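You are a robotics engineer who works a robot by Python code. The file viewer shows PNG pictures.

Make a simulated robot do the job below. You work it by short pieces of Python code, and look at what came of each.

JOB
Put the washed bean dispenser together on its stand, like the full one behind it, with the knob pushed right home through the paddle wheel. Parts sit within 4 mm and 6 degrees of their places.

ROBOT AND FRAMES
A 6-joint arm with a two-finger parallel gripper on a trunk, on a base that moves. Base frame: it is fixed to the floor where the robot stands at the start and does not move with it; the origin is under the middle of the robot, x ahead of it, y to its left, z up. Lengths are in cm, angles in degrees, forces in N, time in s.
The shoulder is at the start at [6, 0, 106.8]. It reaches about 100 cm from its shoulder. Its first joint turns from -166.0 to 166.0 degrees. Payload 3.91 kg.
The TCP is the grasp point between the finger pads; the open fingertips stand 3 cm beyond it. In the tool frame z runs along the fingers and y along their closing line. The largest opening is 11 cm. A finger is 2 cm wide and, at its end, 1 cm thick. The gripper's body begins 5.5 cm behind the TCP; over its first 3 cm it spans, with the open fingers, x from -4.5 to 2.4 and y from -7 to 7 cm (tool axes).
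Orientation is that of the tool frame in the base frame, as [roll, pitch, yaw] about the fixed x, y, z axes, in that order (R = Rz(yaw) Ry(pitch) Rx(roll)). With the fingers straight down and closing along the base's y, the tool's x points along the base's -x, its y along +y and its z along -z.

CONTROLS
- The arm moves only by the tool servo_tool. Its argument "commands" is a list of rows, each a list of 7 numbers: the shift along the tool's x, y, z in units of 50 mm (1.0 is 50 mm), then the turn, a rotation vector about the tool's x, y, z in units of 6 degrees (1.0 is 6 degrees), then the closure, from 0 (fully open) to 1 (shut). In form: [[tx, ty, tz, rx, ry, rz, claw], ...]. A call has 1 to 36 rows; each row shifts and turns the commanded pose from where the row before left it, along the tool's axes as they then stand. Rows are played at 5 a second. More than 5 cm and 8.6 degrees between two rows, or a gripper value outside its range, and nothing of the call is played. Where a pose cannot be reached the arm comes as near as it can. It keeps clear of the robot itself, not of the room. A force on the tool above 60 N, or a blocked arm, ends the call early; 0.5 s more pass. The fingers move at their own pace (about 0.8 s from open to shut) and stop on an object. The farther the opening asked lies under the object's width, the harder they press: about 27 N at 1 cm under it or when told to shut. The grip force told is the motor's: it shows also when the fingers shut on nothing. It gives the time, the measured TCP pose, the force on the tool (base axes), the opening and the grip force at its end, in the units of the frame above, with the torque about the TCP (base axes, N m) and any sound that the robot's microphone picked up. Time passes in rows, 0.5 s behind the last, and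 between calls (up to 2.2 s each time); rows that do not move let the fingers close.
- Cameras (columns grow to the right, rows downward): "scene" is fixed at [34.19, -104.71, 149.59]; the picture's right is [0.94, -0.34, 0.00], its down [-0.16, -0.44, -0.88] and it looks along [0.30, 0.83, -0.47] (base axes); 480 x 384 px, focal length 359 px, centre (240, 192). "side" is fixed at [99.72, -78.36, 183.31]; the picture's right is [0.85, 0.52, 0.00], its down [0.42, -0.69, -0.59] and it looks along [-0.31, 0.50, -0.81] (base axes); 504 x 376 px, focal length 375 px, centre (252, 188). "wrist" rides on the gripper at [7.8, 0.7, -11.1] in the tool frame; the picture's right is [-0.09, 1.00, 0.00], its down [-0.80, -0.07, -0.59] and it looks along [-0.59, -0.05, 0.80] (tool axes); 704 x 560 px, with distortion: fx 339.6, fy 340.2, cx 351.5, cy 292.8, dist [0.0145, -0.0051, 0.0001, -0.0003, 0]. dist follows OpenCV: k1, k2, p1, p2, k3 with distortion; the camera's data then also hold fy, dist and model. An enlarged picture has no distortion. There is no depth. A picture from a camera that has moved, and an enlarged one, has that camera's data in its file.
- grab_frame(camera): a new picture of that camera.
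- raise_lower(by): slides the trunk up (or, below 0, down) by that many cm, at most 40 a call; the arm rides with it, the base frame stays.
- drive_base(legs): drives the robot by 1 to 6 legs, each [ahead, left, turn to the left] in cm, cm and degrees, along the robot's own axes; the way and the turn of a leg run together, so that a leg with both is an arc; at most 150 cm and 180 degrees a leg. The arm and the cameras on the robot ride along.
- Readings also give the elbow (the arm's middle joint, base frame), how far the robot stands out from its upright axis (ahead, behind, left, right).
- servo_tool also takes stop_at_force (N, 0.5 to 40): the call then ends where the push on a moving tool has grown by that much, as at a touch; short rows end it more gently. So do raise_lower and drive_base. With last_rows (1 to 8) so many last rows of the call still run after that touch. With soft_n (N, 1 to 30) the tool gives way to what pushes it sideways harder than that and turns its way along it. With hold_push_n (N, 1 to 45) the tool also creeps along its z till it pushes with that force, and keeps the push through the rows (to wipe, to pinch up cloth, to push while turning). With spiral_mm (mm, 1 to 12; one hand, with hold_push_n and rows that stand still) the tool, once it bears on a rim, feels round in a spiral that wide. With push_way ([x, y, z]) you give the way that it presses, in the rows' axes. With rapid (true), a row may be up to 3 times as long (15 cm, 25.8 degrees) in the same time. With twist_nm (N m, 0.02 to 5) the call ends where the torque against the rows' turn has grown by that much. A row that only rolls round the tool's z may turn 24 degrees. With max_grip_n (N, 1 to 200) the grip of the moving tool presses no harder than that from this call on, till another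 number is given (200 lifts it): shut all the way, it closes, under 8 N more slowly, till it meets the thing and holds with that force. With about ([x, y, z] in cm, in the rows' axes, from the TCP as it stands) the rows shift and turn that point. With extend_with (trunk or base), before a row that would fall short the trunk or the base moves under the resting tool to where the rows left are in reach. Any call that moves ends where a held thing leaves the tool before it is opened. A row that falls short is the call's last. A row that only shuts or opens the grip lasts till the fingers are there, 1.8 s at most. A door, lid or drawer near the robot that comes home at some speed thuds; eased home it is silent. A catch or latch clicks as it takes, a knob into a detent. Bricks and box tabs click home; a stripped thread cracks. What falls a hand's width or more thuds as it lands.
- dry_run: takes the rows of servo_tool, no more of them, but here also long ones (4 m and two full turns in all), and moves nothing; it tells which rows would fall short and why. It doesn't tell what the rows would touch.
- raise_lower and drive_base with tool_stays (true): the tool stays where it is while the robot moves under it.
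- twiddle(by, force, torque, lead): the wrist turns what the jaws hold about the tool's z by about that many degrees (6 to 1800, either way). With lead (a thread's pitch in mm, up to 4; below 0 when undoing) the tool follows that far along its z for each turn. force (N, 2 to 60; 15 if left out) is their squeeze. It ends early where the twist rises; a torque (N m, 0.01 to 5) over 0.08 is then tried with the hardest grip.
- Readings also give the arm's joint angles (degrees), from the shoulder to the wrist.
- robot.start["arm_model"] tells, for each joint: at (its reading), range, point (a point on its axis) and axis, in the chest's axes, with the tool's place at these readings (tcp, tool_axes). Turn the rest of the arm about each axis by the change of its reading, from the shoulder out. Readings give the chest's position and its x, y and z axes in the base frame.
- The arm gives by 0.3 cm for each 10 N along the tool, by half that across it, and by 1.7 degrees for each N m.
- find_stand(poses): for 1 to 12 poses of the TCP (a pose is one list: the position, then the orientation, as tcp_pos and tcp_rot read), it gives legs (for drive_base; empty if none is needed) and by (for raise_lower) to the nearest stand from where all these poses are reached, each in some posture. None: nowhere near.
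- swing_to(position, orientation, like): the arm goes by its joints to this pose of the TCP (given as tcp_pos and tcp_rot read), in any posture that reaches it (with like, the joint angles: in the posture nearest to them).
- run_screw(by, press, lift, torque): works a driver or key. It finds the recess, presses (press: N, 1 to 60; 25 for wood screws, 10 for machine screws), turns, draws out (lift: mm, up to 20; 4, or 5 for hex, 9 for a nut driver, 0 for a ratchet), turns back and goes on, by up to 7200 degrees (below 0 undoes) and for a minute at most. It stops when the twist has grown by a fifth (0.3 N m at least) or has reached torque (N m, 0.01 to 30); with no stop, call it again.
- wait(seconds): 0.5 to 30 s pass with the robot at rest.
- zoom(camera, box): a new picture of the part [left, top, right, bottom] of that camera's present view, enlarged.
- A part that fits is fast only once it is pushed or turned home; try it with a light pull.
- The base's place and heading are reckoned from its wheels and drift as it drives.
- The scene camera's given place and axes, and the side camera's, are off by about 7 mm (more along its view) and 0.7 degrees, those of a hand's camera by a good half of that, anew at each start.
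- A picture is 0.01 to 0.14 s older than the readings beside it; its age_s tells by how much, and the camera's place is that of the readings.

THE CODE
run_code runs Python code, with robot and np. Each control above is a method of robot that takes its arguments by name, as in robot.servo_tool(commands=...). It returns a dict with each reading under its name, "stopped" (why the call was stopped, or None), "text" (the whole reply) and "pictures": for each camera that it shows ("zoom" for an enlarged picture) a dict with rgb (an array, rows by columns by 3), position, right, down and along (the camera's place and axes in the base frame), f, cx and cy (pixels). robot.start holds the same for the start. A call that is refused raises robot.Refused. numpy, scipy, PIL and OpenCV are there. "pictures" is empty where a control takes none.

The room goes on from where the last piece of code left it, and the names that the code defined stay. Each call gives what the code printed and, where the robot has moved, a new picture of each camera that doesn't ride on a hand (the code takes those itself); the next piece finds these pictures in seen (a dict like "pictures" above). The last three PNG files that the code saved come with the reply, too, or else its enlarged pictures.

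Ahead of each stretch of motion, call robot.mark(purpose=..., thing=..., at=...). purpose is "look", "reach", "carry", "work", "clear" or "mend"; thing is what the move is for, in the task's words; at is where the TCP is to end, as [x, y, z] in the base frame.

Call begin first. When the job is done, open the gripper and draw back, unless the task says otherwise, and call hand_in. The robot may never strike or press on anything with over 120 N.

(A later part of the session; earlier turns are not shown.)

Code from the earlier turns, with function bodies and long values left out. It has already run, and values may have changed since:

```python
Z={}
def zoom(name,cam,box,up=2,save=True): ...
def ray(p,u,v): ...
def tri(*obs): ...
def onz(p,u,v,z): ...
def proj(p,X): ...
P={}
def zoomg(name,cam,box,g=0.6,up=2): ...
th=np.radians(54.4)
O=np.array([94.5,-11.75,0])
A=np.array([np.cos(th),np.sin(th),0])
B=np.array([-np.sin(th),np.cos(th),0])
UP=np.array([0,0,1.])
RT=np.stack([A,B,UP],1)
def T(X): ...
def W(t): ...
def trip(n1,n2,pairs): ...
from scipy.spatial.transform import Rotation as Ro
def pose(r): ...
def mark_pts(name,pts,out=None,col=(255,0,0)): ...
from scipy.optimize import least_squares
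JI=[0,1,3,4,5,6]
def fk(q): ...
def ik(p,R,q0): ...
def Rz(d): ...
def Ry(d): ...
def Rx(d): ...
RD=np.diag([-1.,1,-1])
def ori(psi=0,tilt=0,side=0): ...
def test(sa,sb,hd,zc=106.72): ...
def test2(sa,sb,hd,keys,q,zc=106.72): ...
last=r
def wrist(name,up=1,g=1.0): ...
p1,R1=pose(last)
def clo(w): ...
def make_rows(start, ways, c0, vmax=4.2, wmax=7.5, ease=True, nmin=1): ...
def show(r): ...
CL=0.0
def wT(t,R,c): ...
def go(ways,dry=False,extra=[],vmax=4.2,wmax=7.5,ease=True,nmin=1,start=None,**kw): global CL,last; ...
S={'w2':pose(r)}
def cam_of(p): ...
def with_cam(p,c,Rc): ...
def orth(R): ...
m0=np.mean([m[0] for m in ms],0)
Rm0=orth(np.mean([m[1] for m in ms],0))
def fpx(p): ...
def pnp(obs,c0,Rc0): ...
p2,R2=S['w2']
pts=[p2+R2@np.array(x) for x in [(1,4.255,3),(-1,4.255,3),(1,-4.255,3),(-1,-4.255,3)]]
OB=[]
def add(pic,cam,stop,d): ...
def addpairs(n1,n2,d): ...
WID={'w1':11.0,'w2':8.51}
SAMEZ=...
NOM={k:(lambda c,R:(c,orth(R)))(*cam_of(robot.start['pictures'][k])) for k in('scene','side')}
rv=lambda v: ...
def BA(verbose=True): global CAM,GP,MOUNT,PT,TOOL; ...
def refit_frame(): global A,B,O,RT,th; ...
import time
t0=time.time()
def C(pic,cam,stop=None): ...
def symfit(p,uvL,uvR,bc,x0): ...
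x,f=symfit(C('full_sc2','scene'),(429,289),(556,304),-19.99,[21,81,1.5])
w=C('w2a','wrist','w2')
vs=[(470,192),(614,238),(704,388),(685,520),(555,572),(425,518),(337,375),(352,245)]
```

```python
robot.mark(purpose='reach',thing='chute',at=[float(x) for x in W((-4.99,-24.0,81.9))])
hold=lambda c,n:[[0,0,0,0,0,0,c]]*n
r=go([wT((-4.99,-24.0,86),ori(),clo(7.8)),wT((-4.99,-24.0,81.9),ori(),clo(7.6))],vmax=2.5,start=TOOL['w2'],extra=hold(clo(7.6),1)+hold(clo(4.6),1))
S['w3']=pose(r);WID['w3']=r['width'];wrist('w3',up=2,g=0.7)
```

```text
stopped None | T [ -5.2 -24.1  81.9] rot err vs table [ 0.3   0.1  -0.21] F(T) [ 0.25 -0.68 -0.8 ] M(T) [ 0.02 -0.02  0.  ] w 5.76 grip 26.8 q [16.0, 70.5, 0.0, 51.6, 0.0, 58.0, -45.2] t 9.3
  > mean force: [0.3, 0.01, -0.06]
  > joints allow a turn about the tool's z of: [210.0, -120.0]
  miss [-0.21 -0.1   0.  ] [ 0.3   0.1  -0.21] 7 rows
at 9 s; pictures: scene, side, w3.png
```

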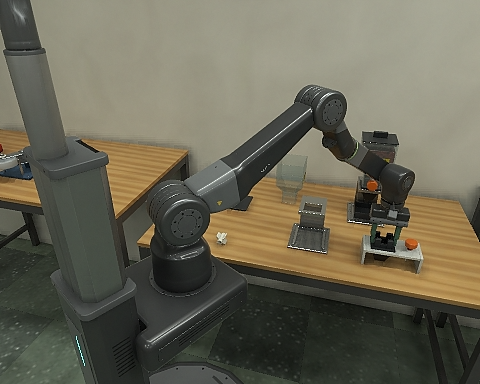

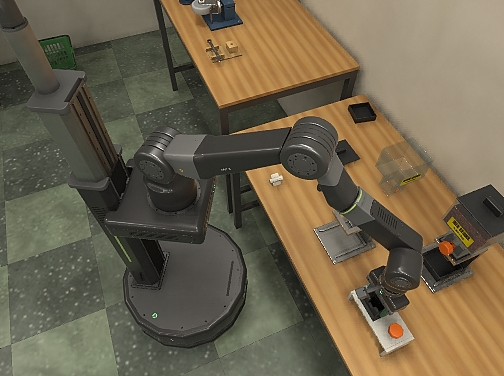

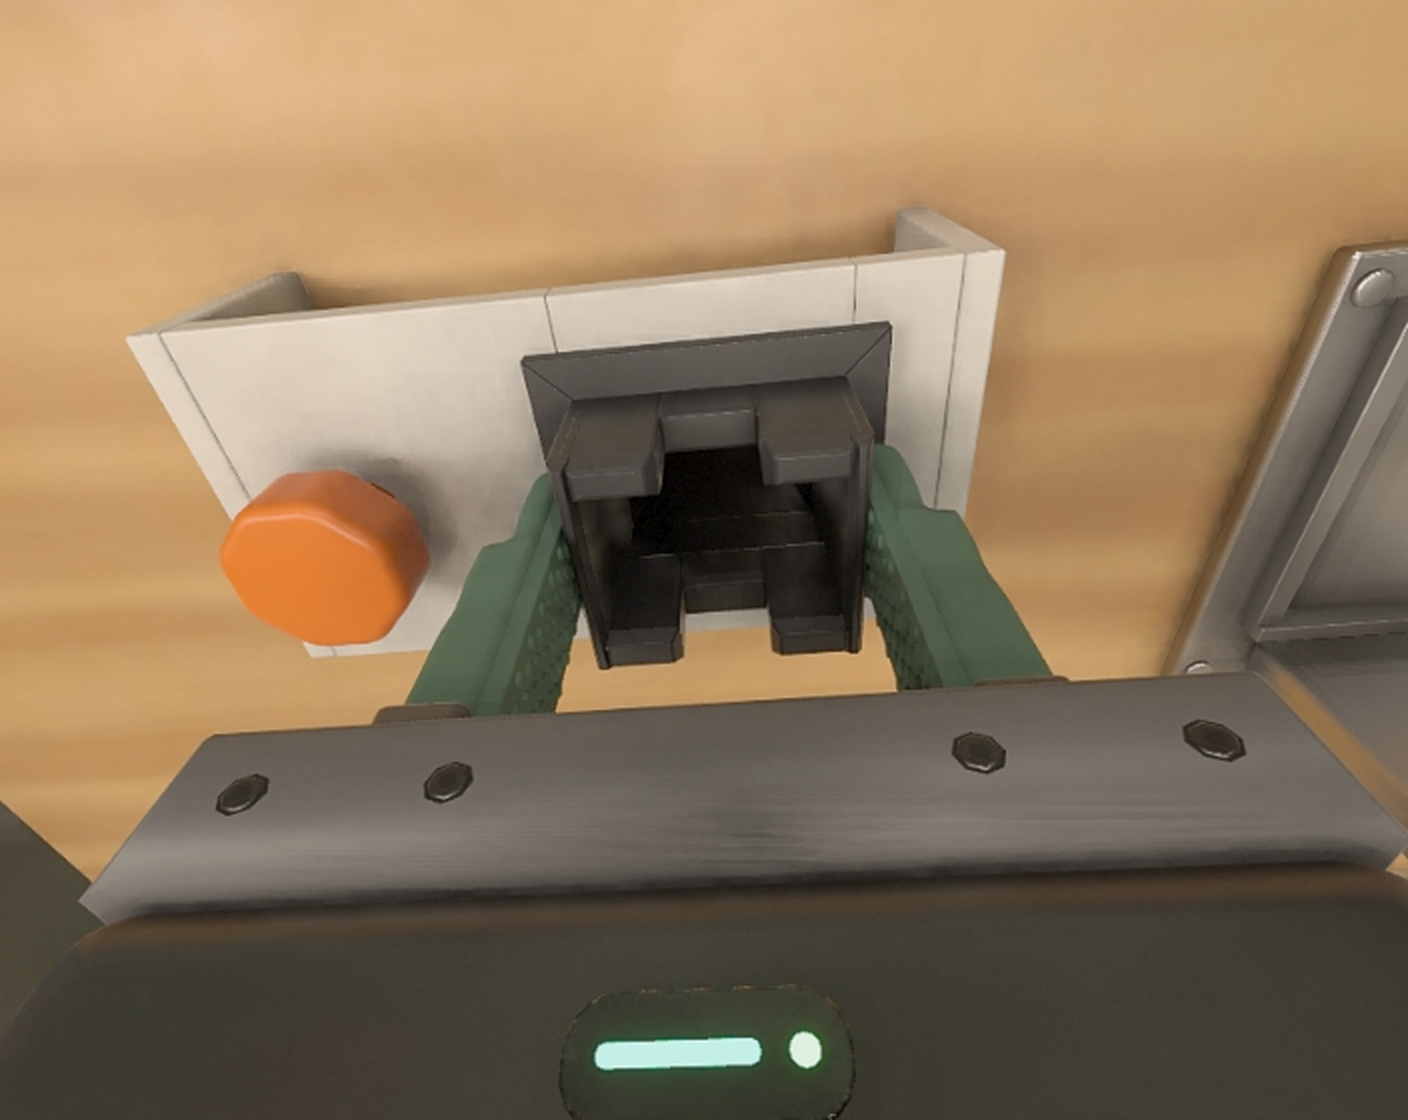

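```python
def locate(stop,obs,sp=0.12,sr=0.12):
    p,R=S[stop]
    def f(x):
        Rn=rv(x[3:])@R;c=p+x[:3]+Rn@MOUNT[0];Rc=Rn@MOUNT[1];o=[]
        for n,k,uv in obs:
            X=PT[k] if isinstance(k,str) else W(k);o.append((proj(with_cam(Z[n],c,Rc),X)-uv)/fpx(Z[n])*((X-c)@Rc[:,2])/0.04)
        return np.r_[np.concatenate(o),x[:3]/sp,x[3:]/sr]
    s=least_squares(f,np.zeros(6));TOOL[stop]=(p+s.x[:3],rv(s.x[3:])@R)
    print(stop,'tool T',T(TOOL[stop][0]),'rot',Ro.from_matrix(RT.T@TOOL[stop][1]@RD.T).as_euler('xyz',degrees=True),'vs reading',RT.T@s.x[:3],'res',(np.abs(s.fun[:-6])*0.04).max().round(2));return TOOL[stop]
o3={'rk_FL':(1005,251),'rk_FR':(127,338),'rk_BR':(311,657),'rk_footL':(898,210),'scr_FR':(1374,288),'stop_R':(1256,627)}
locate('w3',[('w3',k,uv) for k,uv in o3.items()]);add('w3','wrist','w3',o3)
w=C('w3','wrist','w3')
for nm,uv,z in [('flFL',(892,326),78.4),('flFR',(522,361),78.4),('wFL',(845,376),78.4),('wFR',(571,401),78.4)]: print(nm,onz(w,*uv,z))
print('knob',onz(w,311,574,81.02))
```

```text
w3 tool T [ -5.08 -24.02  81.88] rot [ 0.33 -0.02 -0.01] vs reading [ 0.12  0.08 -0.02] res 0.1
flFL [ -8.38 -20.2   78.4 ]
flFR [ -8.39 -27.78  78.4 ]
wFL [ -7.45 -21.11  78.4 ]
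wFR [ -7.45 -26.95  78.4 ]
knob [ -5.27 -32.44  81.02]
at 9 s; pictures: none, as the robot has not moved
```

```python
robot.mark(purpose='carry',thing='chute',at=[float(x) for x in W((-0.09,0,89.5))])
c=CL
r=go([wT((-5.08,-24.02,87.5),ori(),c),wT((-4.2,-20,94),ori(),c),wT((-2,-9,97.2),ori(),c),wT((-0.3,-1.2,96.8),ori(),c),wT((-0.09,-0.03,94.6),ori(),c),wT((-0.09,-0.03,92.3),ori(),c)],vmax=3.2,start=TOOL['w3'])
S['w4']=pose(r);WID['w4']=r['width'];wrist('w4',up=2,g=0.7);zoomg('w4sc','scene',[285,172,345,232],g=0.7)
```

```text
stopped stopped in row 9: the held thing left the tool; the commanded pose is now the measured one | T [ -2.9  -12.76  96.69] rot err vs table [-0.3  -0.1  -0.11] F(T) [ 0.3  0.1 -0.4] M(T) [ 0.01 -0.01  0.04] w 4.58 grip 0.1 q [6.7, 50.4, 0.0, 66.4, -0.3, 62.9, -35.8] t 11.4
  > joints allow a turn about the tool's z of: [200.0, -130.0]
  > heard: thud
  > stopped in row 9: the held thing left the tool; the commanded pose is now the measured one
  miss [ -2.81 -12.73   4.39] [-0.3  -0.1  -0.11] 13 rows
at 12 s; pictures: scene, side, w4.png, w4sc.png
```

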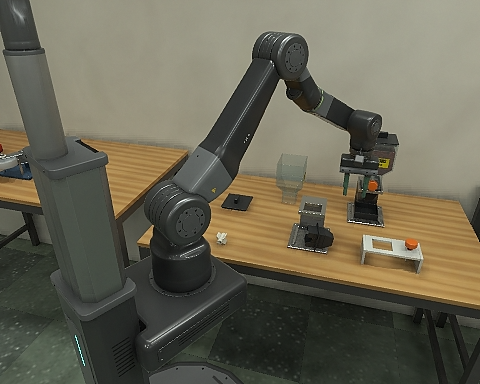

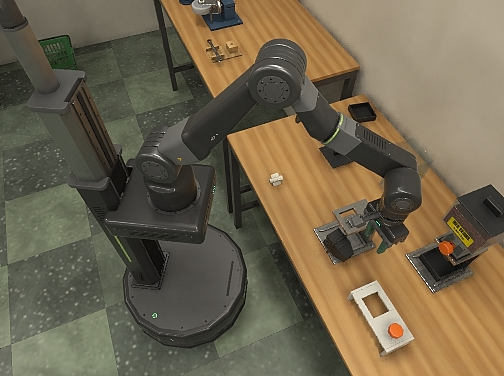

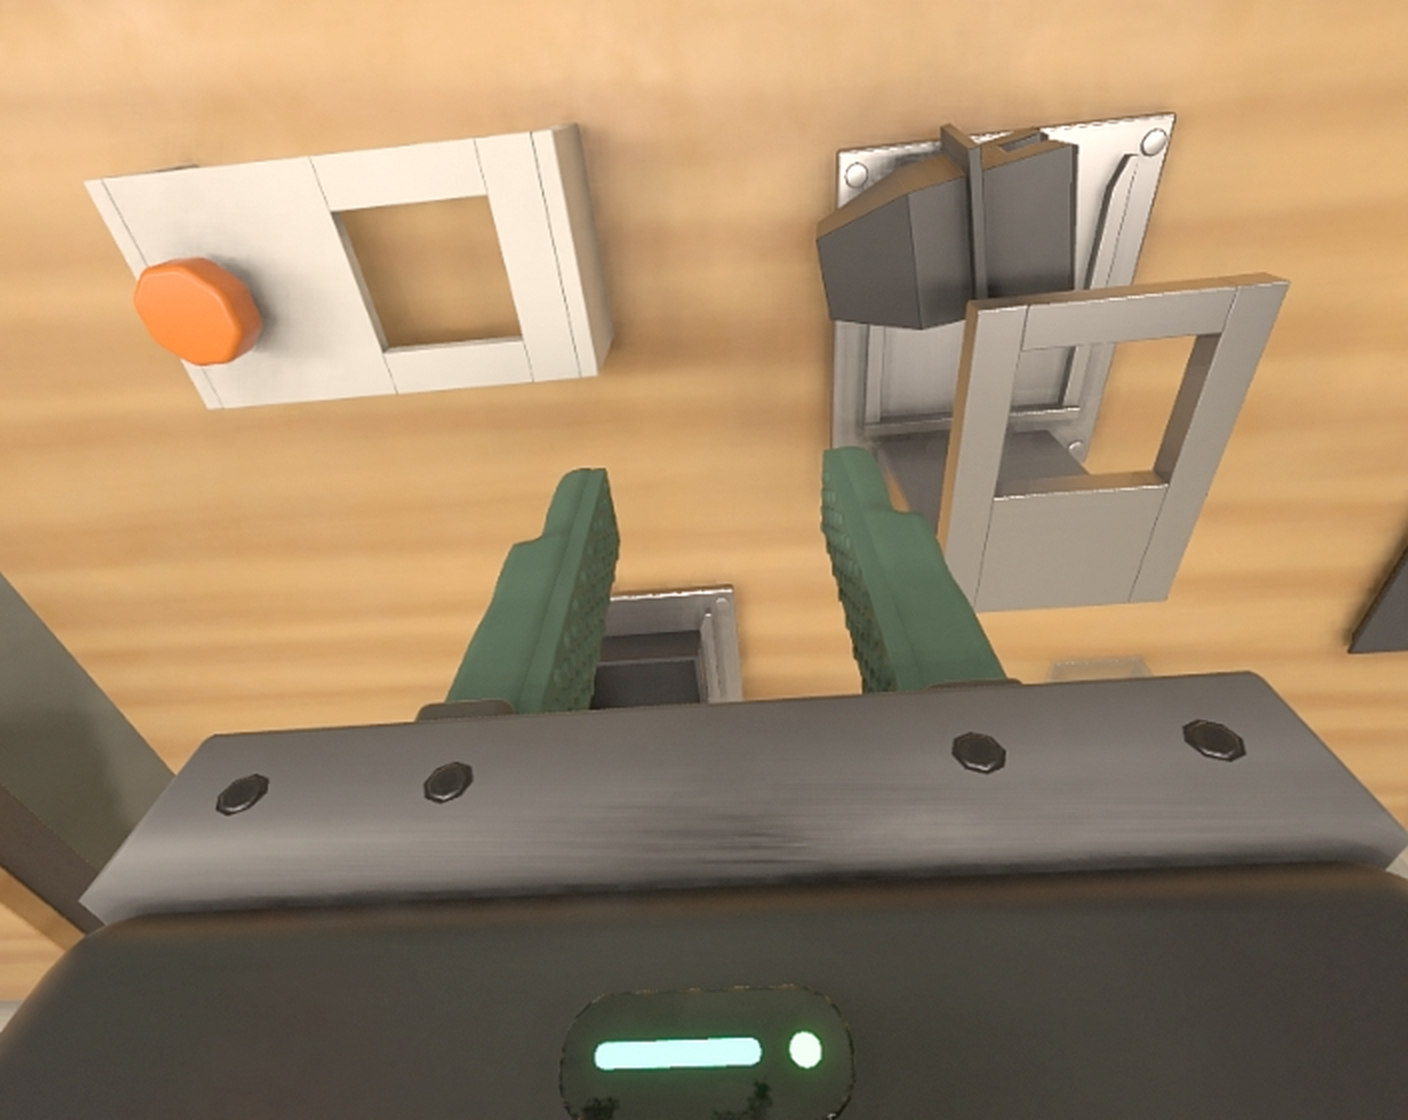

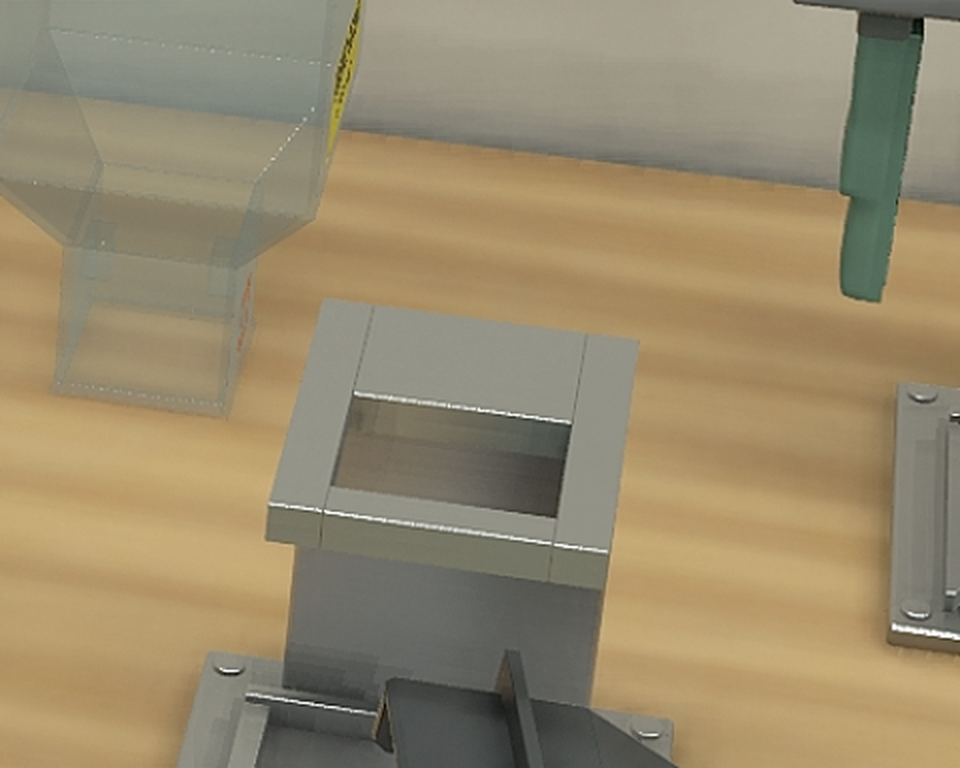

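```python
zoomg('d_sc','scene',[288,212,344,256],g=0.55);zoomg('d_si','side',[312,218,372,266],g=0.55);zoomg('d_w','wrist',[395,45,600,210],g=0.7)
o4={'rk_FL':(552,128),'rk_FR':(84,181),'rk_BR':(208,409),'rk_BL':(597,375),'top_FR':(976,309),'top_FL':(1290,282),'top_BL':(1167,600),'hole_FR':(1021,350),'hole_FL':(1220,333),'hole_BL':(1169,484),'hole_BR':(995,498),'scr_FR':(857,175),'scr_FL':(1154,142)}
locate('w4',[('w4',k,uv) for k,uv in o4.items()]);add('w4','wrist','w4',o4)
w=C('w4','wrist','w4');print('knob',onz(w,187,315,81.02))
```

```text
w4 tool T [ -2.78 -12.64  96.88] rot [-0.36  0.04 -0.06] vs reading [0.12 0.12 0.19] res 0.09
knob [ -5.11 -32.38  81.02]
at 12 s; pictures: d_sc.png, d_si.png, d_w.png
```

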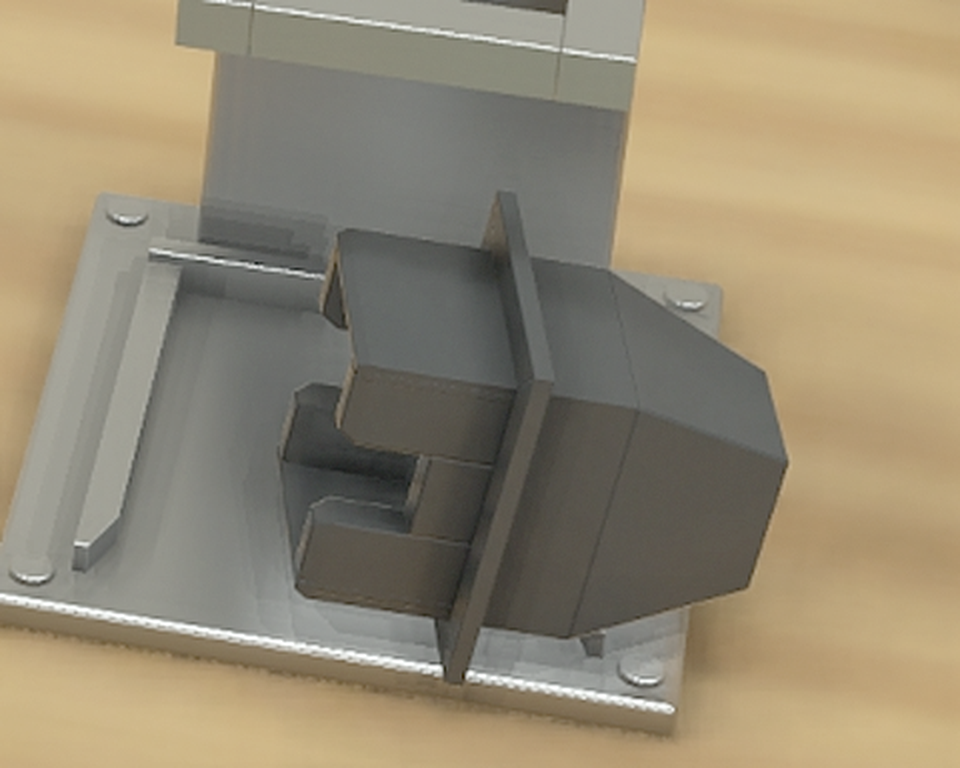

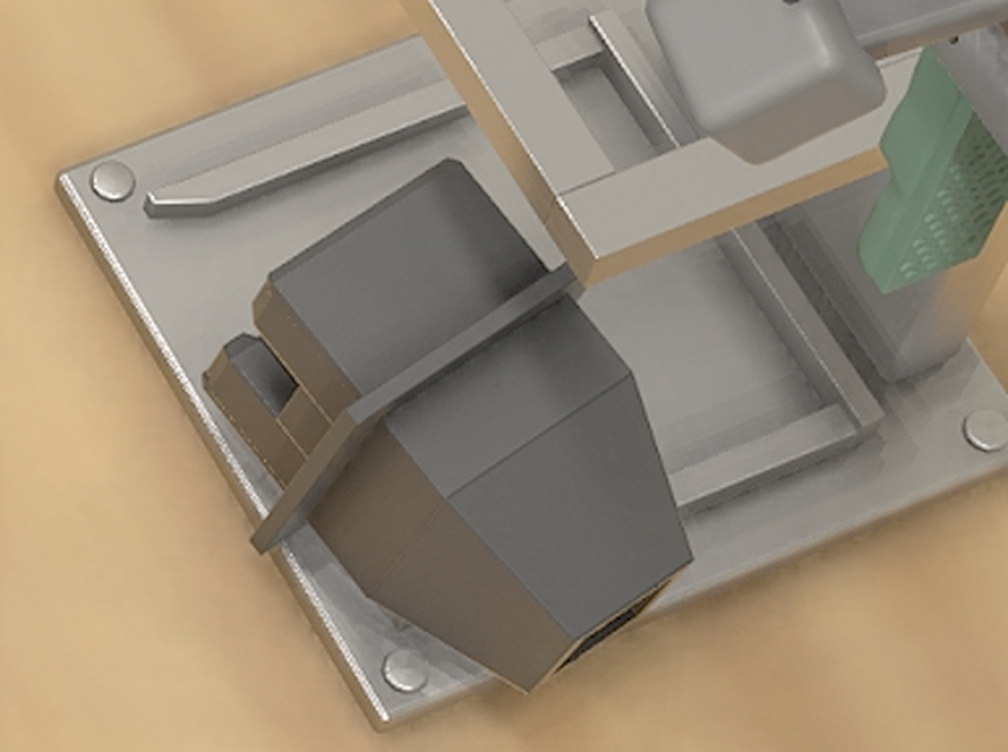

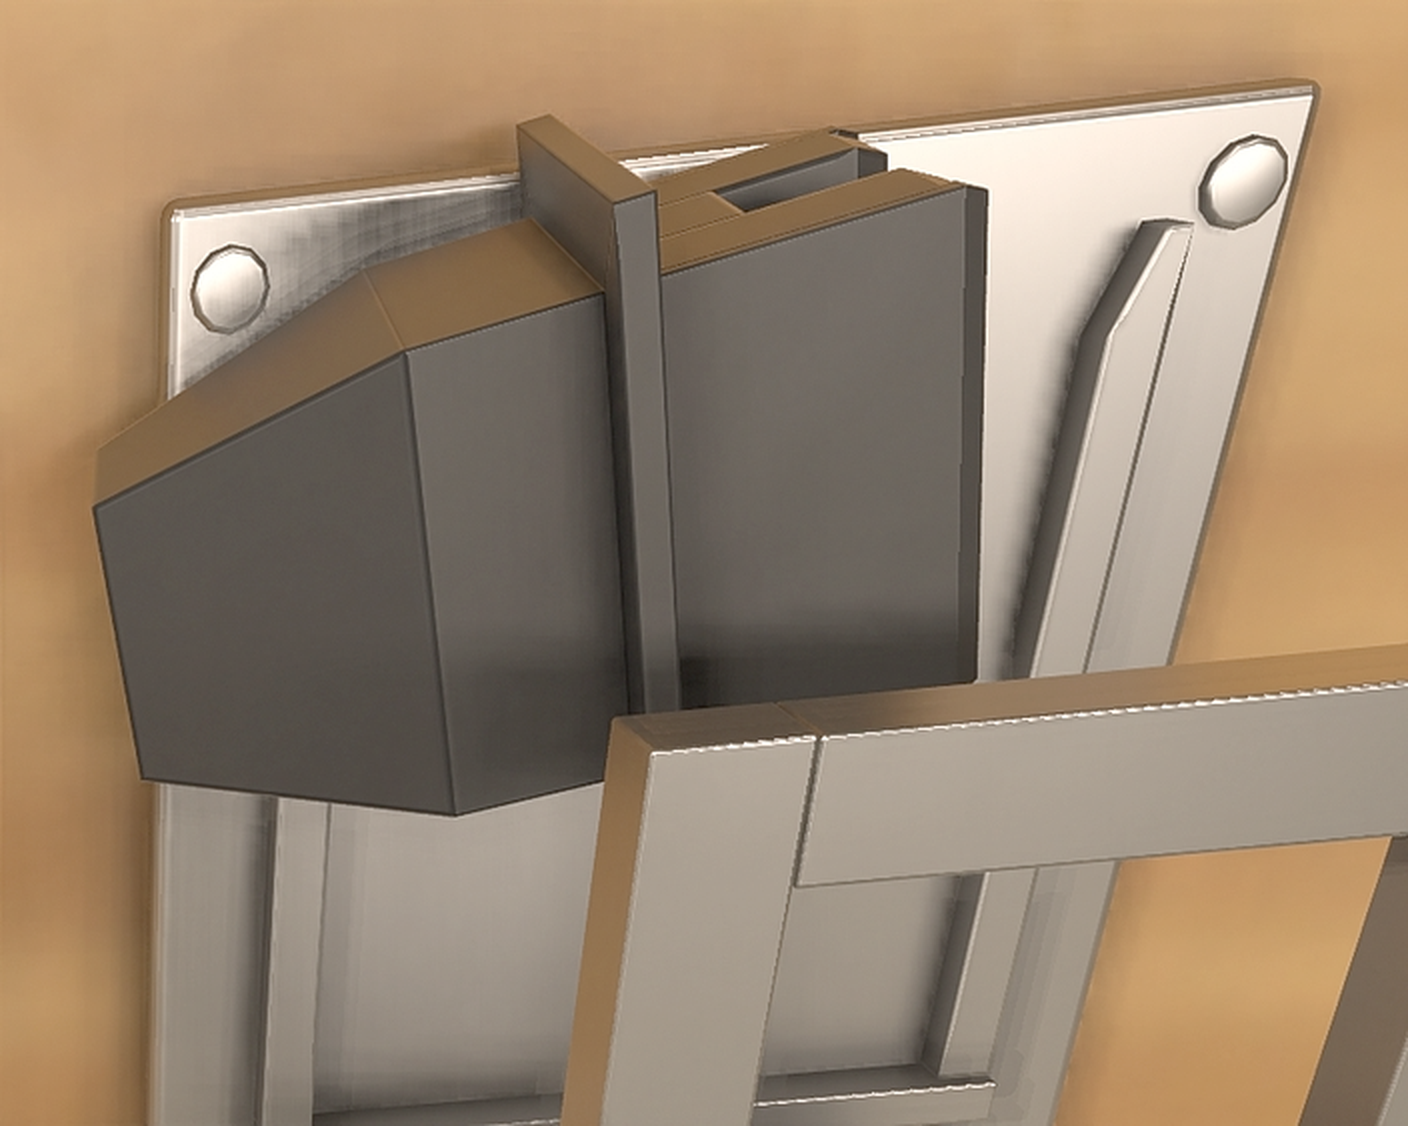

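```python
def chute_pt(k,g):
    t,sx,sy=k
    return {'f0':(3.4*sx,3.8*sy,0),'f1':(3.4*sx,3.8*sy,0.4),'c':(g[0]*sx,g[1]*sy,g[2]),'s':(g[3]*sx,g[4]*sy,g[5]),'w':(2.5*sx,2.9*sy,g[6])}[t]
cw,cs,ci=C('d_w','wrist','w4'),C('d_sc','scene'),C('d_si','side')
ob=[(cw,('f0',-1,-1),(616,205)),(cw,('f1',-1,-1),(657,192)),(cw,('f0',-1,1),(517,125)),(cw,('f1',-1,1),(548,114)),(cw,('c',-1,-1),(407,351)),(cw,('c',1,-1),(457,815)),(cw,('s',-1,-1),(94,509)),(cw,('s',1,-1),(142,778)),(cw,('w',-1,-1),(966,186)),
(cs,('f0',-1,-1),(554,381)),(cs,('f1',-1,-1),(533,379)),(cs,('f0',1,-1),(516,192)),(cs,('c',-1,-1),(638,408)),(cs,('c',1,-1),(611,269)),(cs,('c',-1,1),(571,637)),(cs,('s',-1,-1),(789,463)),(cs,('s',1,-1),(766,372)),(cs,('s',-1,1),(748,589)),
(ci,('c',-1,-1),(447,497)),(ci,('c',1,-1),(635,373)),(ci,('c',-1,1),(364,595)),(ci,('s',-1,-1),(575,641)),(ci,('s',1,-1),(693,560)),(ci,('s',-1,1),(529,693)),(ci,('f0',-1,-1),(358,424)),(ci,('f0',-1,1),(262,554))]
Rl=np.array([[1,0,0],[0,0,1],[0,-1,0.]])
def resid(p,X,uv): return (proj(p,X)-uv)/fpx(p)*((X-p['position'])@p['along'])
def f(x): return np.concatenate([resid(p,x[:3]+rv(x[3:6])@Rl@np.array(chute_pt(k,x[6:])),uv) for p,k,uv in ob])
s=least_squares(f,[-3,-2,76.5,0,0,0,2.5,2.9,-1.9,1.6,1.6,-5.35,3.3]);print(s.x,np.abs(s.fun).max())
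pc,Rch=s.x[:3],rv(s.x[3:6])@Rl;CG=s.x[6:];print(Rch)
print('upper centre',pc+Rch@[0,0,2.0])
```

```text
[-4.45 -2.6  76.6   7.67  0.82 10.94  2.49  2.88 -2.    1.58  1.59 -5.49
  3.37] 0.08888283645417304
[[ 0.98 -0.03 -0.19]
 [ 0.19  0.13  0.97]
 [-0.   -0.99  0.13]]
upper centre [-4.83 -0.65 76.87]
at 12 s; pictures: none, as the robot has not moved
```

```python
def boxpts(x,y,z,st=0.7):
    g=[np.linspace(a,b,max(2,int(abs(b-a)/st)+2)) for a,b in(x,y,z)];G=np.stack(np.meshgrid(*g,indexing='ij'),-1)
    m=np.zeros(G.shape[:3],bool);m[[0,-1]]=1;m[:,[0,-1]]=1;m[:,:,[0,-1]]=1;return G[m]
def cyl(r,z0,z1): return np.array([[r*np.cos(t),r*np.sin(t),z] for t in np.linspace(0,6.283,30) for z in np.arange(z0,z1+.1,1.)])
BODY={'body':boxpts((-2.6,2.6),(-7,7),(-10.5,-5.5)),'box':boxpts((-4.6,-2.4),(-2,2),(-10.5,-5.5)),'wrist':np.r_[cyl(4.6,-14,-10),cyl(5.8,-27,-14)],'cam':np.r_[boxpts((6.3,10.6),(-1.2,2.4),(-14.3,-9.8)),boxpts((4,8),(-1,1.5),(-14,-11.5))]}
def fingers(w):
    return np.concatenate([boxpts(x,(s*w/2,s*(w/2+t)),z,0.5) for s in(1,-1) for x,t,z in[((-1,1),1.05,(0.7,3)),((-1,1),1.7,(-4,0.7)),((-1.3,1.3),2.2,(-5.5,-4))]])
OBST={'table':((-18.5,47.6),(-60,60),(66,72.1)),'base':((-7.3,8.3),(-7,7),(72,72.9)),'railL':((-6.3,5.3),(4.6,5.4),(72,73.55)),'railR':((-6.3,5.3),(-5.4,-4.6),(72,73.55)),'column':((6.2,8),(-4.5,4.5),(72,85)),'plate':((-4,8),(-4.5,4.5),(84.65,85.65)),
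'rack':((-9.5,-0.5),(-36,-18),(72,78.05)),'knob':((-7,-3.2),(-34.4,-30.5),(78,81.05)),'full':((15.7,31.3),(-27,-13),(72,108)),'hopper':((21.3,33.4),(6,17.1),(72,91.2)),'wheel':((-13.1,-8.1),(28.6,31.8),(72,75.5)),'lid':((11.8,23.9),(27,38.2),(72,75.5)),'tray':((33,43.7),(43.4,54.1),(72,74.75)),'wall':((49,60),(-100,100),(0,200)),'table2':((-18.3,47.6),(67,200),(0,81.4))}
def bdist(X,b):
    b=np.array(b,float);d=np.maximum(b[:,0]-X,X-b[:,1]);return np.where((d>0).any(1),np.linalg.norm(np.maximum(d,0),axis=1),d.max(1)).min()
def chest():
    Rc=orth(np.array(last['chest axes']).T);return np.array(last['chest position']),Rc
def check(ways,held=None,skip=(),lim=2.5,q=None,start=None,c0=None,**kw):
    st=start or pose(last);rows=make_rows(st,ways,CL if c0 is None else c0,**kw);p,R=st;best={};cc,Rc=chest()
    q=np.array(last['joint angles'])[JI] if q is None else np.array(q,float);qs=[];em=0
    for i,row in enumerate(rows):
        for h in range(2):
            pp=p+R@np.array(row[:3])*5*(h+1)/2;RR=R@rv(np.array(row[3:6])*6*(h+1)/2)
            parts=dict(BODY);parts['fing']=fingers(11*(1-row[6]) if held is None else held[1])
            if held is not None: parts['held']=held[0]
            parts={k:(v@RR.T+pp-O)@RT for k,v in parts.items()}
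            if h:
                q,e=ik(Rc.T@(pp-cc),Rc.T@RR,q);em=max(em,e);qs.append(q);pts=[T(Rc@x+cc) for x in fk(q)[2]]
                d=pts[3]-pts[2];wj=pts[2]+d/np.linalg.norm(d)*38;sp=np.array([[x,y,z] for x in(-1,0,1) for y in(-1,0,1) for z in(-1,0,1) if x or y or z],float);sp=sp/np.linalg.norm(sp,axis=1)[:,None]*5.5
                parts['arm']=np.concatenate([pts[2]+(wj-pts[2])*t+sp for t in np.linspace(0,1,10)])
            for k,X in parts.items():
                for o,b in OBST.items():
                    if o in skip: continue
                    d=bdist(X,b)
                    if d<best.get((k,o),(lim,))[0]: best[(k,o)]=(round(float(d),2),i)
        p,R=pp,RR
    qs=np.array(qs);print(len(rows),'rows; close:',best,'\n  q end',q.round(0),'max step',np.abs(np.diff(qs,axis=0)).max(0).round(0) if len(qs)>1 else '','min|J5|',np.abs(qs[:,4]).min().round(0),'ik err',round(em,2));return q
al=np.radians(23);xc=Rch[:,0]*[1,1,0];xc/=np.linalg.norm(xc);hz=np.cross(xc,UP)
d=np.cos(al)*hz-np.sin(al)*UP;Rg=np.stack([np.cross(-xc,d),-xc,d],1);print(Rg)
tip=pc+Rch@[0,-0.55,1.05];pg=tip-3*d;print(pg)
def mix(Ra,Rb,t): return Ra@Ro.from_rotvec(Ro.from_matrix(Ra.T@Rb).as_rotvec()*t).as_matrix()
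waysM=[wT((-10,-1,96),mix(ori(),Rg,0.45),clo(6)),wT((-10,9.5,88),mix(ori(),Rg,0.85),clo(7.4)),wT(pg-7.5*d,Rg,clo(7.4)),wT(pg-4.5*d,Rg,clo(7.4))]
q=check(waysM)
q=check([wT(pg,Rg,clo(7.4))],q=q,start=waysM[-1][:2],c0=clo(7.4))
# chute in the tool, and the way to the hole
Rtc=Rg.T@Rch;ptc=Rg.T@(pc-pg)
CH=np.r_[boxpts((-3.4,3.4),(-3.8,3.8),(0,.4)),boxpts((-2.5,2.5),(-2.9,2.9),(-2,3.6)),boxpts((-1.6,1.6),(-1.6,1.6),(-5.5,-2))]
def toolfor(p,Rk): R=Rk@Rtc.T;return np.array(p)-R@ptc,R
def wC(p,Rk,c): return wT(*toolfor(p,Rk),c)
c=1.0
waysC=[wC(pc+[-0.3,0,0.9],Rch,c),wC(pc+[-4,0.3,1.3],Rch,c),wC((-11,-1.5,80),mix(Rch,np.eye(3),0.1),c),wC((-11.5,-0.5,88),mix(Rch,np.eye(3),0.6),c),wC((-7,0,92.8),mix(Rch,np.eye(3),0.95),c),wC((-1,0,92.6),np.eye(3),c),wC((0,0,90.5),np.eye(3),c),wC((0,0,88.8),np.eye(3),c)]
q=check(waysC,held=(CH@Rtc.T+ptc,5.0),q=q,start=wT(pg,Rg,1)[:2],c0=1,vmax=2.2,wmax=6)
```

```text
[[ 0.07 -0.98  0.17]
 [-0.38 -0.19 -0.9 ]
 [ 0.92  0.   -0.39]]
[-5.16  1.07 78.46]
18 rows; close: {('fing', 'plate'): (2.05, 15)} 
  q end [ -19.   73.  111. -113.   69.    4.] max step [3. 6. 6. 8. 4. 5.] min|J5| 47.0 ik err 0.0
3 rows; close: {('body', 'plate'): (1.88, 2)} 
  q end [ -12.   75.  107. -119.   68.    3.] max step [3. 1. 2. 3. 0. 1.] min|J5| 68.0 ik err 0.0
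22 rows; close: {('body', 'plate'): (1.21, 0), ('held', 'table'): (1.2, 0), ('held', 'base'): (0.4, 0), ('held', 'railR'): (0.39, 0), ('fing', 'plate'): (2.29, 2), ('held', 'plate'): (-0.42, 20)} 
  q end [   1.   52.   69.   14.   67. -127.] max step [ 2.  5.  6. 31.  8. 28.] min|J5| 21.0 ik err 0.0
at 12 s; pictures: none, as the robot has not moved
```

```python
robot.mark(purpose='mend',thing='chute',at=[float(x) for x in W(pg)])
rows=make_rows(TOOL['w4'],waysM,CL);txt=robot.dry_run(commands=rows)['text'];print(txt)
if 'every row' in txt:
    r=go(waysM,start=TOOL['w4']);S['w5']=pose(r);WID['w5']=r['width'];wrist('w5',up=2,g=0.7)
```

```text
every row is in reach
stopped None | T [-6.13  5.11 80.14] rot err vs table [ -0.2   67.   100.69] F(T) [-0.3 -0.1 -0.3] M(T) [-0.01  0.01  0.03] w 7.4 grip 0.0 q [-18.6, 72.9, 0.0, 111.3, -113.4, 68.6, 4.4] t 16.2
  > joints allow a turn about the tool's z of: [160.0, -170.0]
  miss [-0.18 -0.02 -0.07] [ 0.01 -0.08 -0.08] 18 rows
at 16 s; pictures: scene, side, w5.png
```

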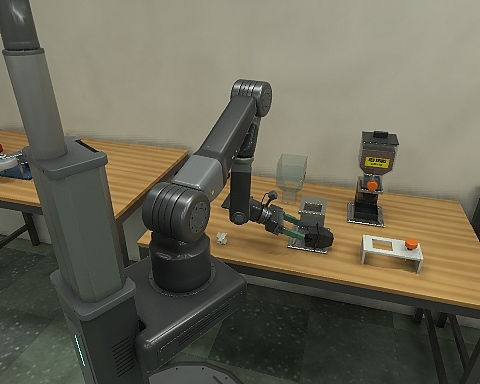

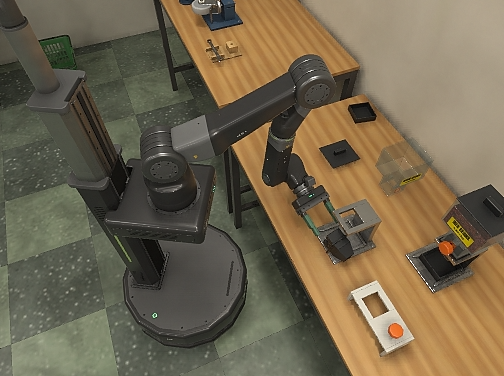

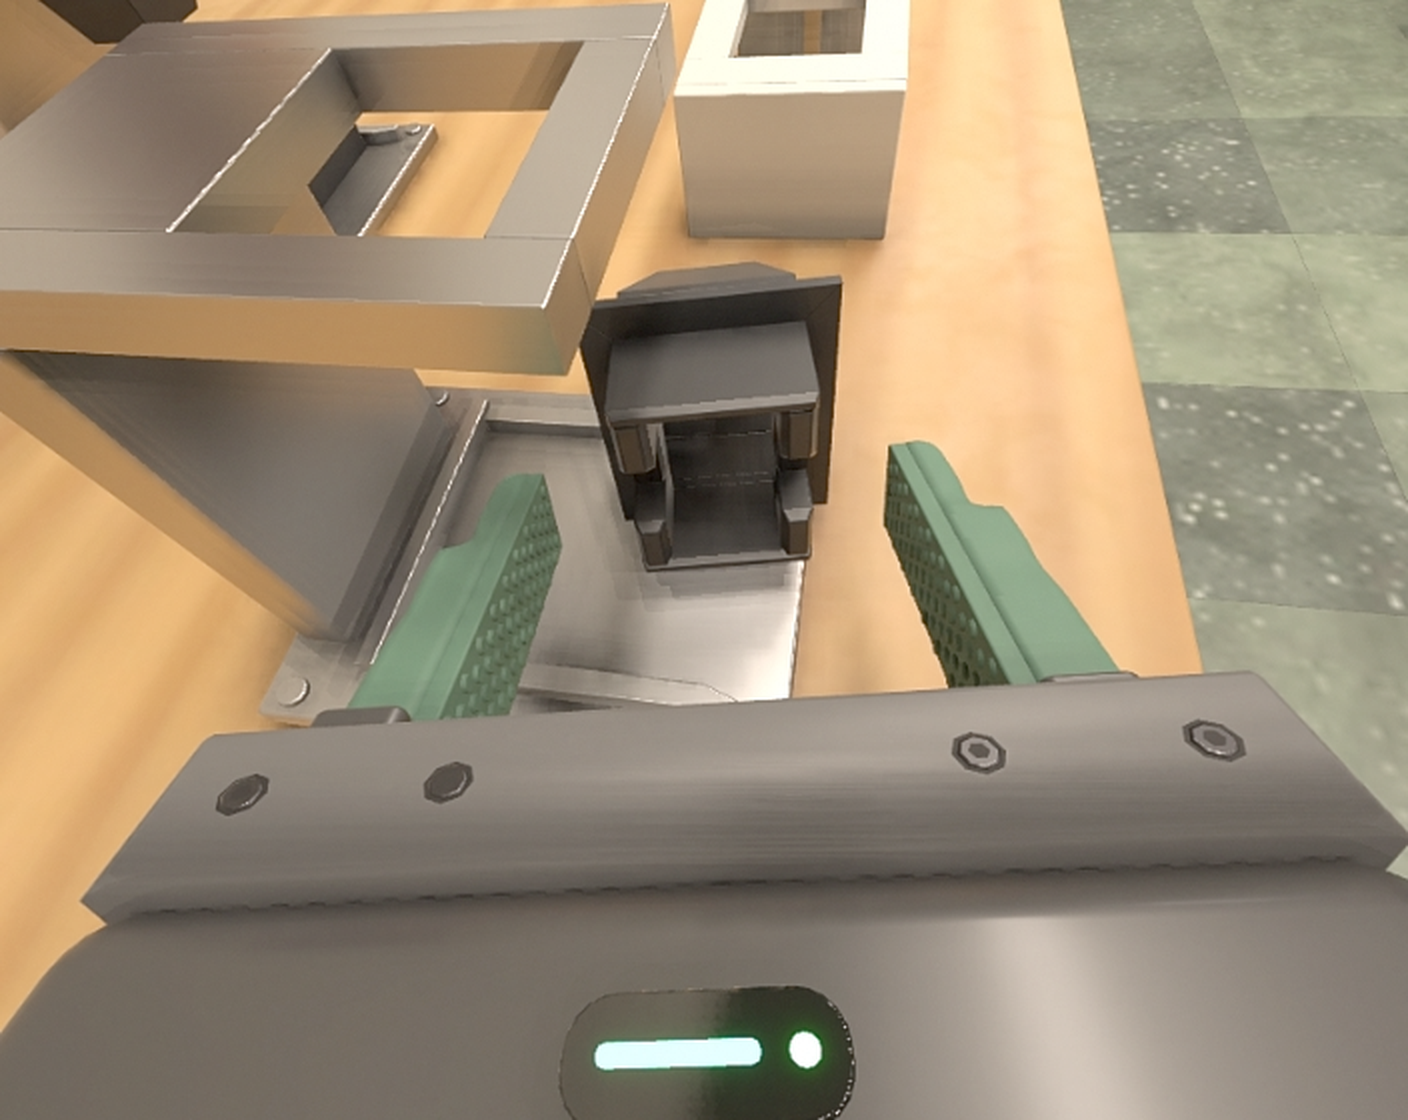

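```python
o5={'top_FL':(543,307),'hole_FL':(484,237),'hole_BL':(166,231),'hole_BR':(331,49),'hole_FR':(584,42),'scr_BL':(291,689),'rk_FL':(906,92),'rk_BL':(674,96),'stop_R':(487,401)}
locate('w5',[('w5',k,uv) for k,uv in o5.items()]);add('w5','wrist','w5',o5)
w=C('w5','wrist','w5');print(proj(w,pc+Rch@[-3.4,-3.8,0.4]),(843,282),proj(w,pc+Rch@[-3.4,3.8,0.4]),(827,503),proj(w,pc+Rch@[2.5,2.9,3.4]),(645,569))
robot.mark(purpose='mend',thing='chute',at=[float(x) for x in W(pg)])
r=go([wT(pg,Rg,clo(7.0))],vmax=1.6,start=TOOL['w5'],extra=hold(clo(7.0),1)+hold(1.0,1))
S['w6']=pose(r);WID['w6']=r['width'];wrist('w6',up=2,g=0.7)
```

```text
w5 tool T [-6.05  5.05 80.21] rot [ -0.14  67.08 100.98] vs reading [ 0.08 -0.06  0.07] res 0.07
[838.89 285.2 ] (843, 282) [824.37 505.65] (827, 503) [641.03 570.55] (645, 569)
stopped None | T [-5.03  1.19 78.39] rot err vs table [  0.6   66.8  101.39] F(T) [-0.12  0.16  0.6 ] M(T) [ 0.05 -0.   -0.02] w 4.97 grip 26.3 q [-12.8, 75.3, 0.0, 107.0, -118.1, 67.9, 2.0] t 18.6
  > mean force: [0.37, 0.15, -0.07]
  > joints allow a turn about the tool's z of: [170.0, -170.0]
  miss [ 0.13  0.12 -0.07] [ 0.15  0.27 -0.12] 6 rows
at 19 s; pictures: scene, side, w6.png
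```

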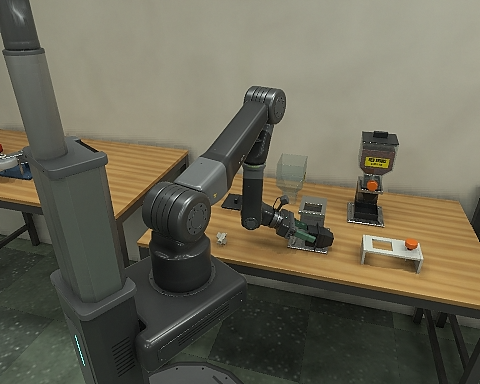

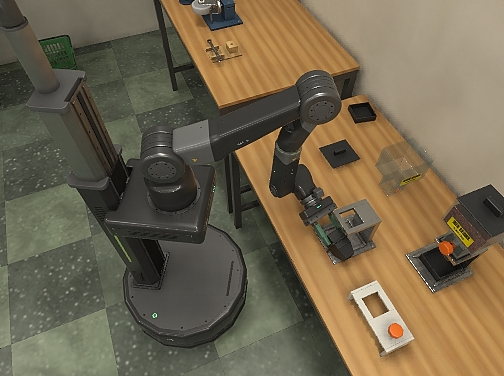

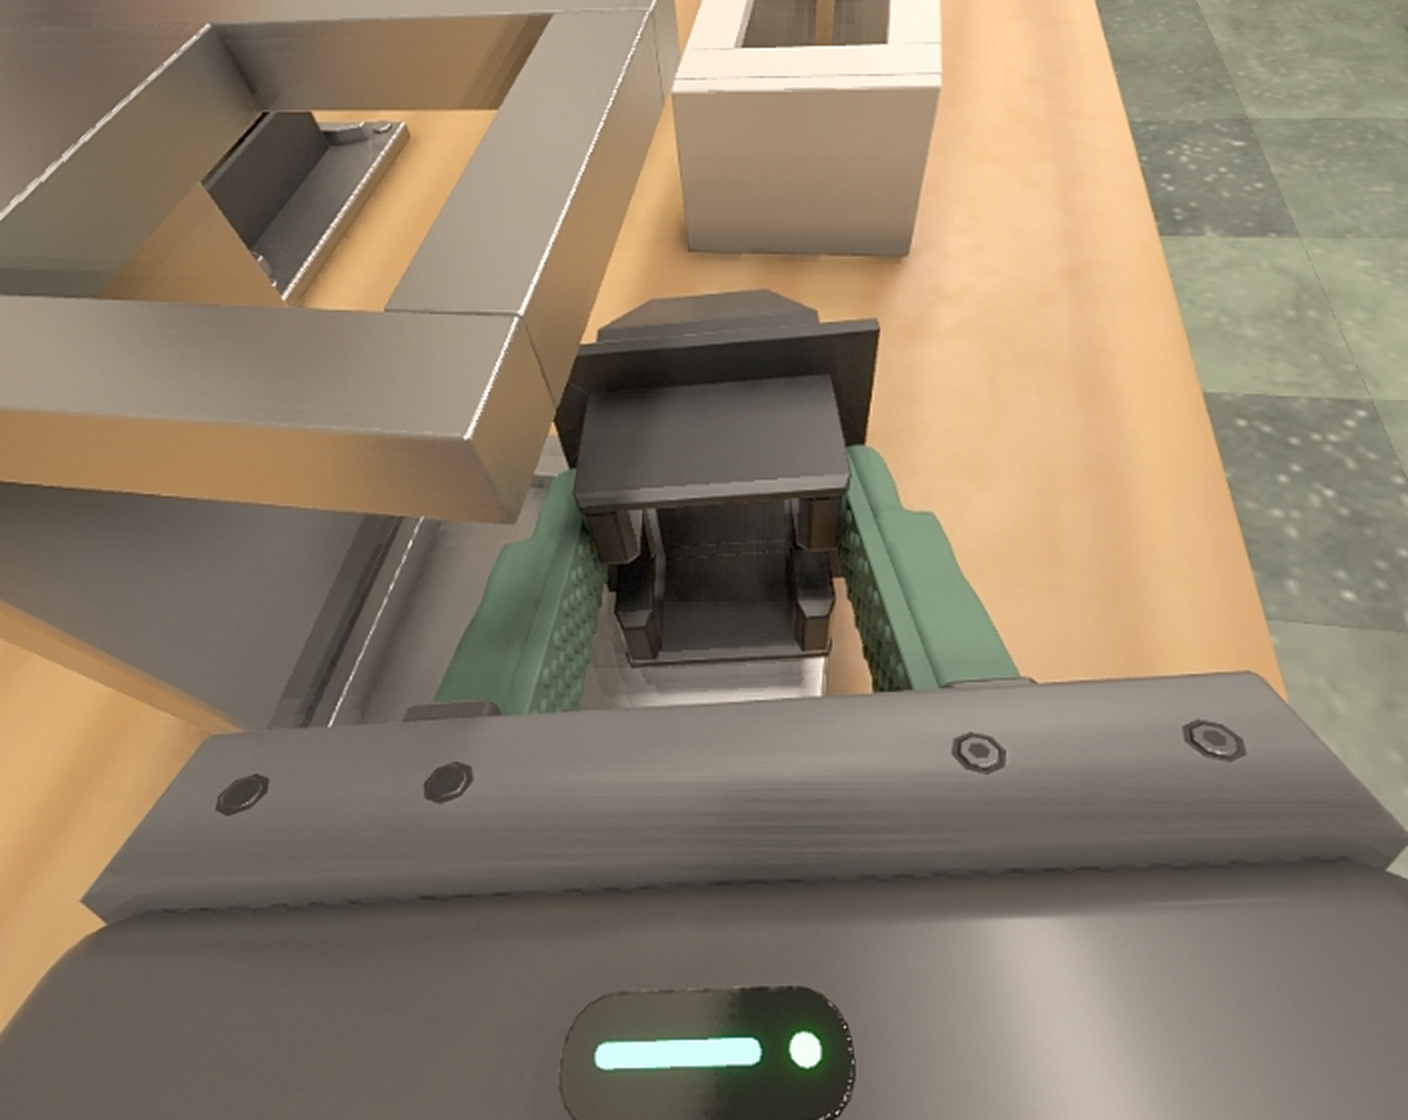

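```python
o6={'top_FL':(467,440),'hole_FL':(384,310),'hole_BR':(209,25),'hole_FR':(553,14),'rk_FL':(940,87),'rk_BL':(672,92)}
locate('w6',[('w6',k,uv) for k,uv in o6.items()])
w=C('w6','wrist','w6');print(proj(w,pc+Rch@[-3.4,-3.8,0.4]),(879,330),proj(w,pc+Rch@[-2.5,-2.9,0.4]),(831,376),proj(w,pc+Rch@[2.5,2.9,3.4]),(628,663),proj(w,pc+Rch@[-1.58,-1.59,-5.49]),(765,289))
def inT(ps): return T(ps[0]),RT.T@ps[1]
pt,Rt=inT(TOOL['w6']);Rtc=Rt.T@Rch;ptc=Rt.T@(pc-pt)
del OBST['plate'];OBST.update({'plF':((-4,-2.65),(-4.5,4.5),(84.65,85.65)),'plB':((2.65,8),(-4.5,4.5),(84.65,85.65)),'plL':((-4,8),(3,4.5),(84.65,85.65)),'plR':((-4,8),(-4.5,-3),(84.65,85.65))})
CH=np.concatenate([boxpts((-3.4,3.4),(-3.8,3.8),(0,.4)),boxpts((-2.5,2.5),(-2.9,2.9),(-2,3.6))]+[boxpts((-(2.5-.92*t),2.5-.92*t),(-(2.9-1.3*t),2.9-1.3*t),(-2-3.5*t,-2-3.5*t+.01)) for t in(.25,.5,.75,1)])
I3=np.eye(3)
for var in range(2):
    if var==0: waysC=[wC(pc+[-0.3,0,0.9],Rch,c),wC(pc+[-4,0.3,1.3],Rch,c),wC((-10.5,-2,81),Rch,c),wC((-10,-1.5,88),mix(Rch,I3,0.15),c),wC((-6,-1,92.3),mix(Rch,I3,0.5),c),wC((-1.5,0,93),mix(Rch,I3,0.88),c),wC((0,0,91.8),I3,c),wC((0,0,89),I3,c)]
    else: waysC=[wC(pc+[-0.3,0,0.9],Rch,c),wC(pc+[-4,0.3,1.3],Rch,c),wC((-10.5,-2,81),Rch,c),wC((-10,-1.5,88),Ry(8)@mix(Rch,I3,0.2),c),wC((-6,-1,92.3),Ry(10)@mix(Rch,I3,0.55),c),wC((-1.5,0,93),Ry(5)@mix(Rch,I3,0.9),c),wC((0,0,91.8),I3,c),wC((0,0,89),I3,c)]
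    q=check(waysC,held=(CH@Rtc.T+ptc,5.0),start=TOOL['w6'],vmax=2.0,wmax=5.5)
```

```text
w6 tool T [-5.06  1.22 78.43] rot [  0.57  66.85 101.37] vs reading [-0.03  0.03  0.04] res 0.03
[884.75 332.35] (879, 330) [834.85 376.6 ] (831, 376) [634.62 666.77] (628, 663) [767.74 292.08] (765, 289)
24 rows; close: {('body', 'plF'): (1.35, 0), ('body', 'plL'): (1.35, 0), ('held', 'table'): (1.19, 0), ('held', 'base'): (0.39, 0), ('held', 'railR'): (0.38, 0), ('fing', 'plF'): (2.42, 2), ('fing', 'plL'): (2.42, 2), ('held', 'plF'): (0.61, 23), ('held', 'plR'): (0.64, 23), ('held', 'plB'): (0.61, 23), ('held', 'plL'): (0.64, 23)} 
  q end [   1.   53.   68.   14.   68. -127.] max step [ 2.  5.  5. 18.  7. 17.] min|J5| 30.0 ik err 0.0
23 rows; close: {('body', 'plF'): (1.35, 0), ('body', 'plL'): (1.35, 0), ('held', 'table'): (1.19, 0), ('held', 'base'): (0.39, 0), ('held', 'railR'): (0.39, 0), ('fing', 'plF'): (2.41, 2), ('fing', 'plL'): (2.41, 2), ('held', 'plF'): (0.61, 22), ('held', 'plR'): (0.64, 22), ('held', 'plL'): (0.64, 22), ('held', 'plB'): (0.61, 22)} 
  q end [   1.   53.   68.   14.   68. -127.] max step [ 2.  6.  6. 15.  7. 15.] min|J5| 38.0 ik err 0.0
at 19 s; pictures: none, as the robot has not moved
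```

```python
print(ptc,Ro.from_matrix(Rtc).as_euler('xyz',degrees=True));ptc[1]=0
waysC=waysC[:6]+[wC((0,0,91.8),I3,c),wC((0,0,89.8),I3,c)]
robot.mark(purpose='mend',thing='chute',at=[float(x) for x in wC((0,0,85.65),I3,c)[0]])
txt=robot.dry_run(commands=make_rows(TOOL['w6'],waysC,CL,2.0,5.5))['text'];print(txt)
if 'every row' in txt:
    r=go(waysC,start=TOOL['w6'],vmax=2.0,wmax=5.5);S['w7']=pose(r);WID['w7']=r['width'];wrist('w7',up=2,g=0.7);zoomg('w7sc','scene',[285,170,345,225],g=0.6);zoomg('w7si','side',[320,180,390,240],g=0.6)
```

```text
[-0.17  0.11  4.27] [164.55   0.16 -89.92]
every row is in reach
stopped None | T [-0.31 -1.48 93.68] rot err vs table [ -0.   -15.2   90.19] F(T) [ 0.04 -0.22 -1.  ] M(T) [-0.   -0.03 -0.03] w 4.97 grip 26.6 q [1.0, 51.6, 0.0, 68.7, 14.1, 68.0, -126.8] t 23.7
  > joints allow a turn about the tool's z of: [300.0, -40.0]
  miss [-0.33 -0.17 -0.19] [-0.25 -0.14  0.07] 23 rows
at 24 s; pictures: scene, side, w7.png, w7sc.png, w7si.png
```

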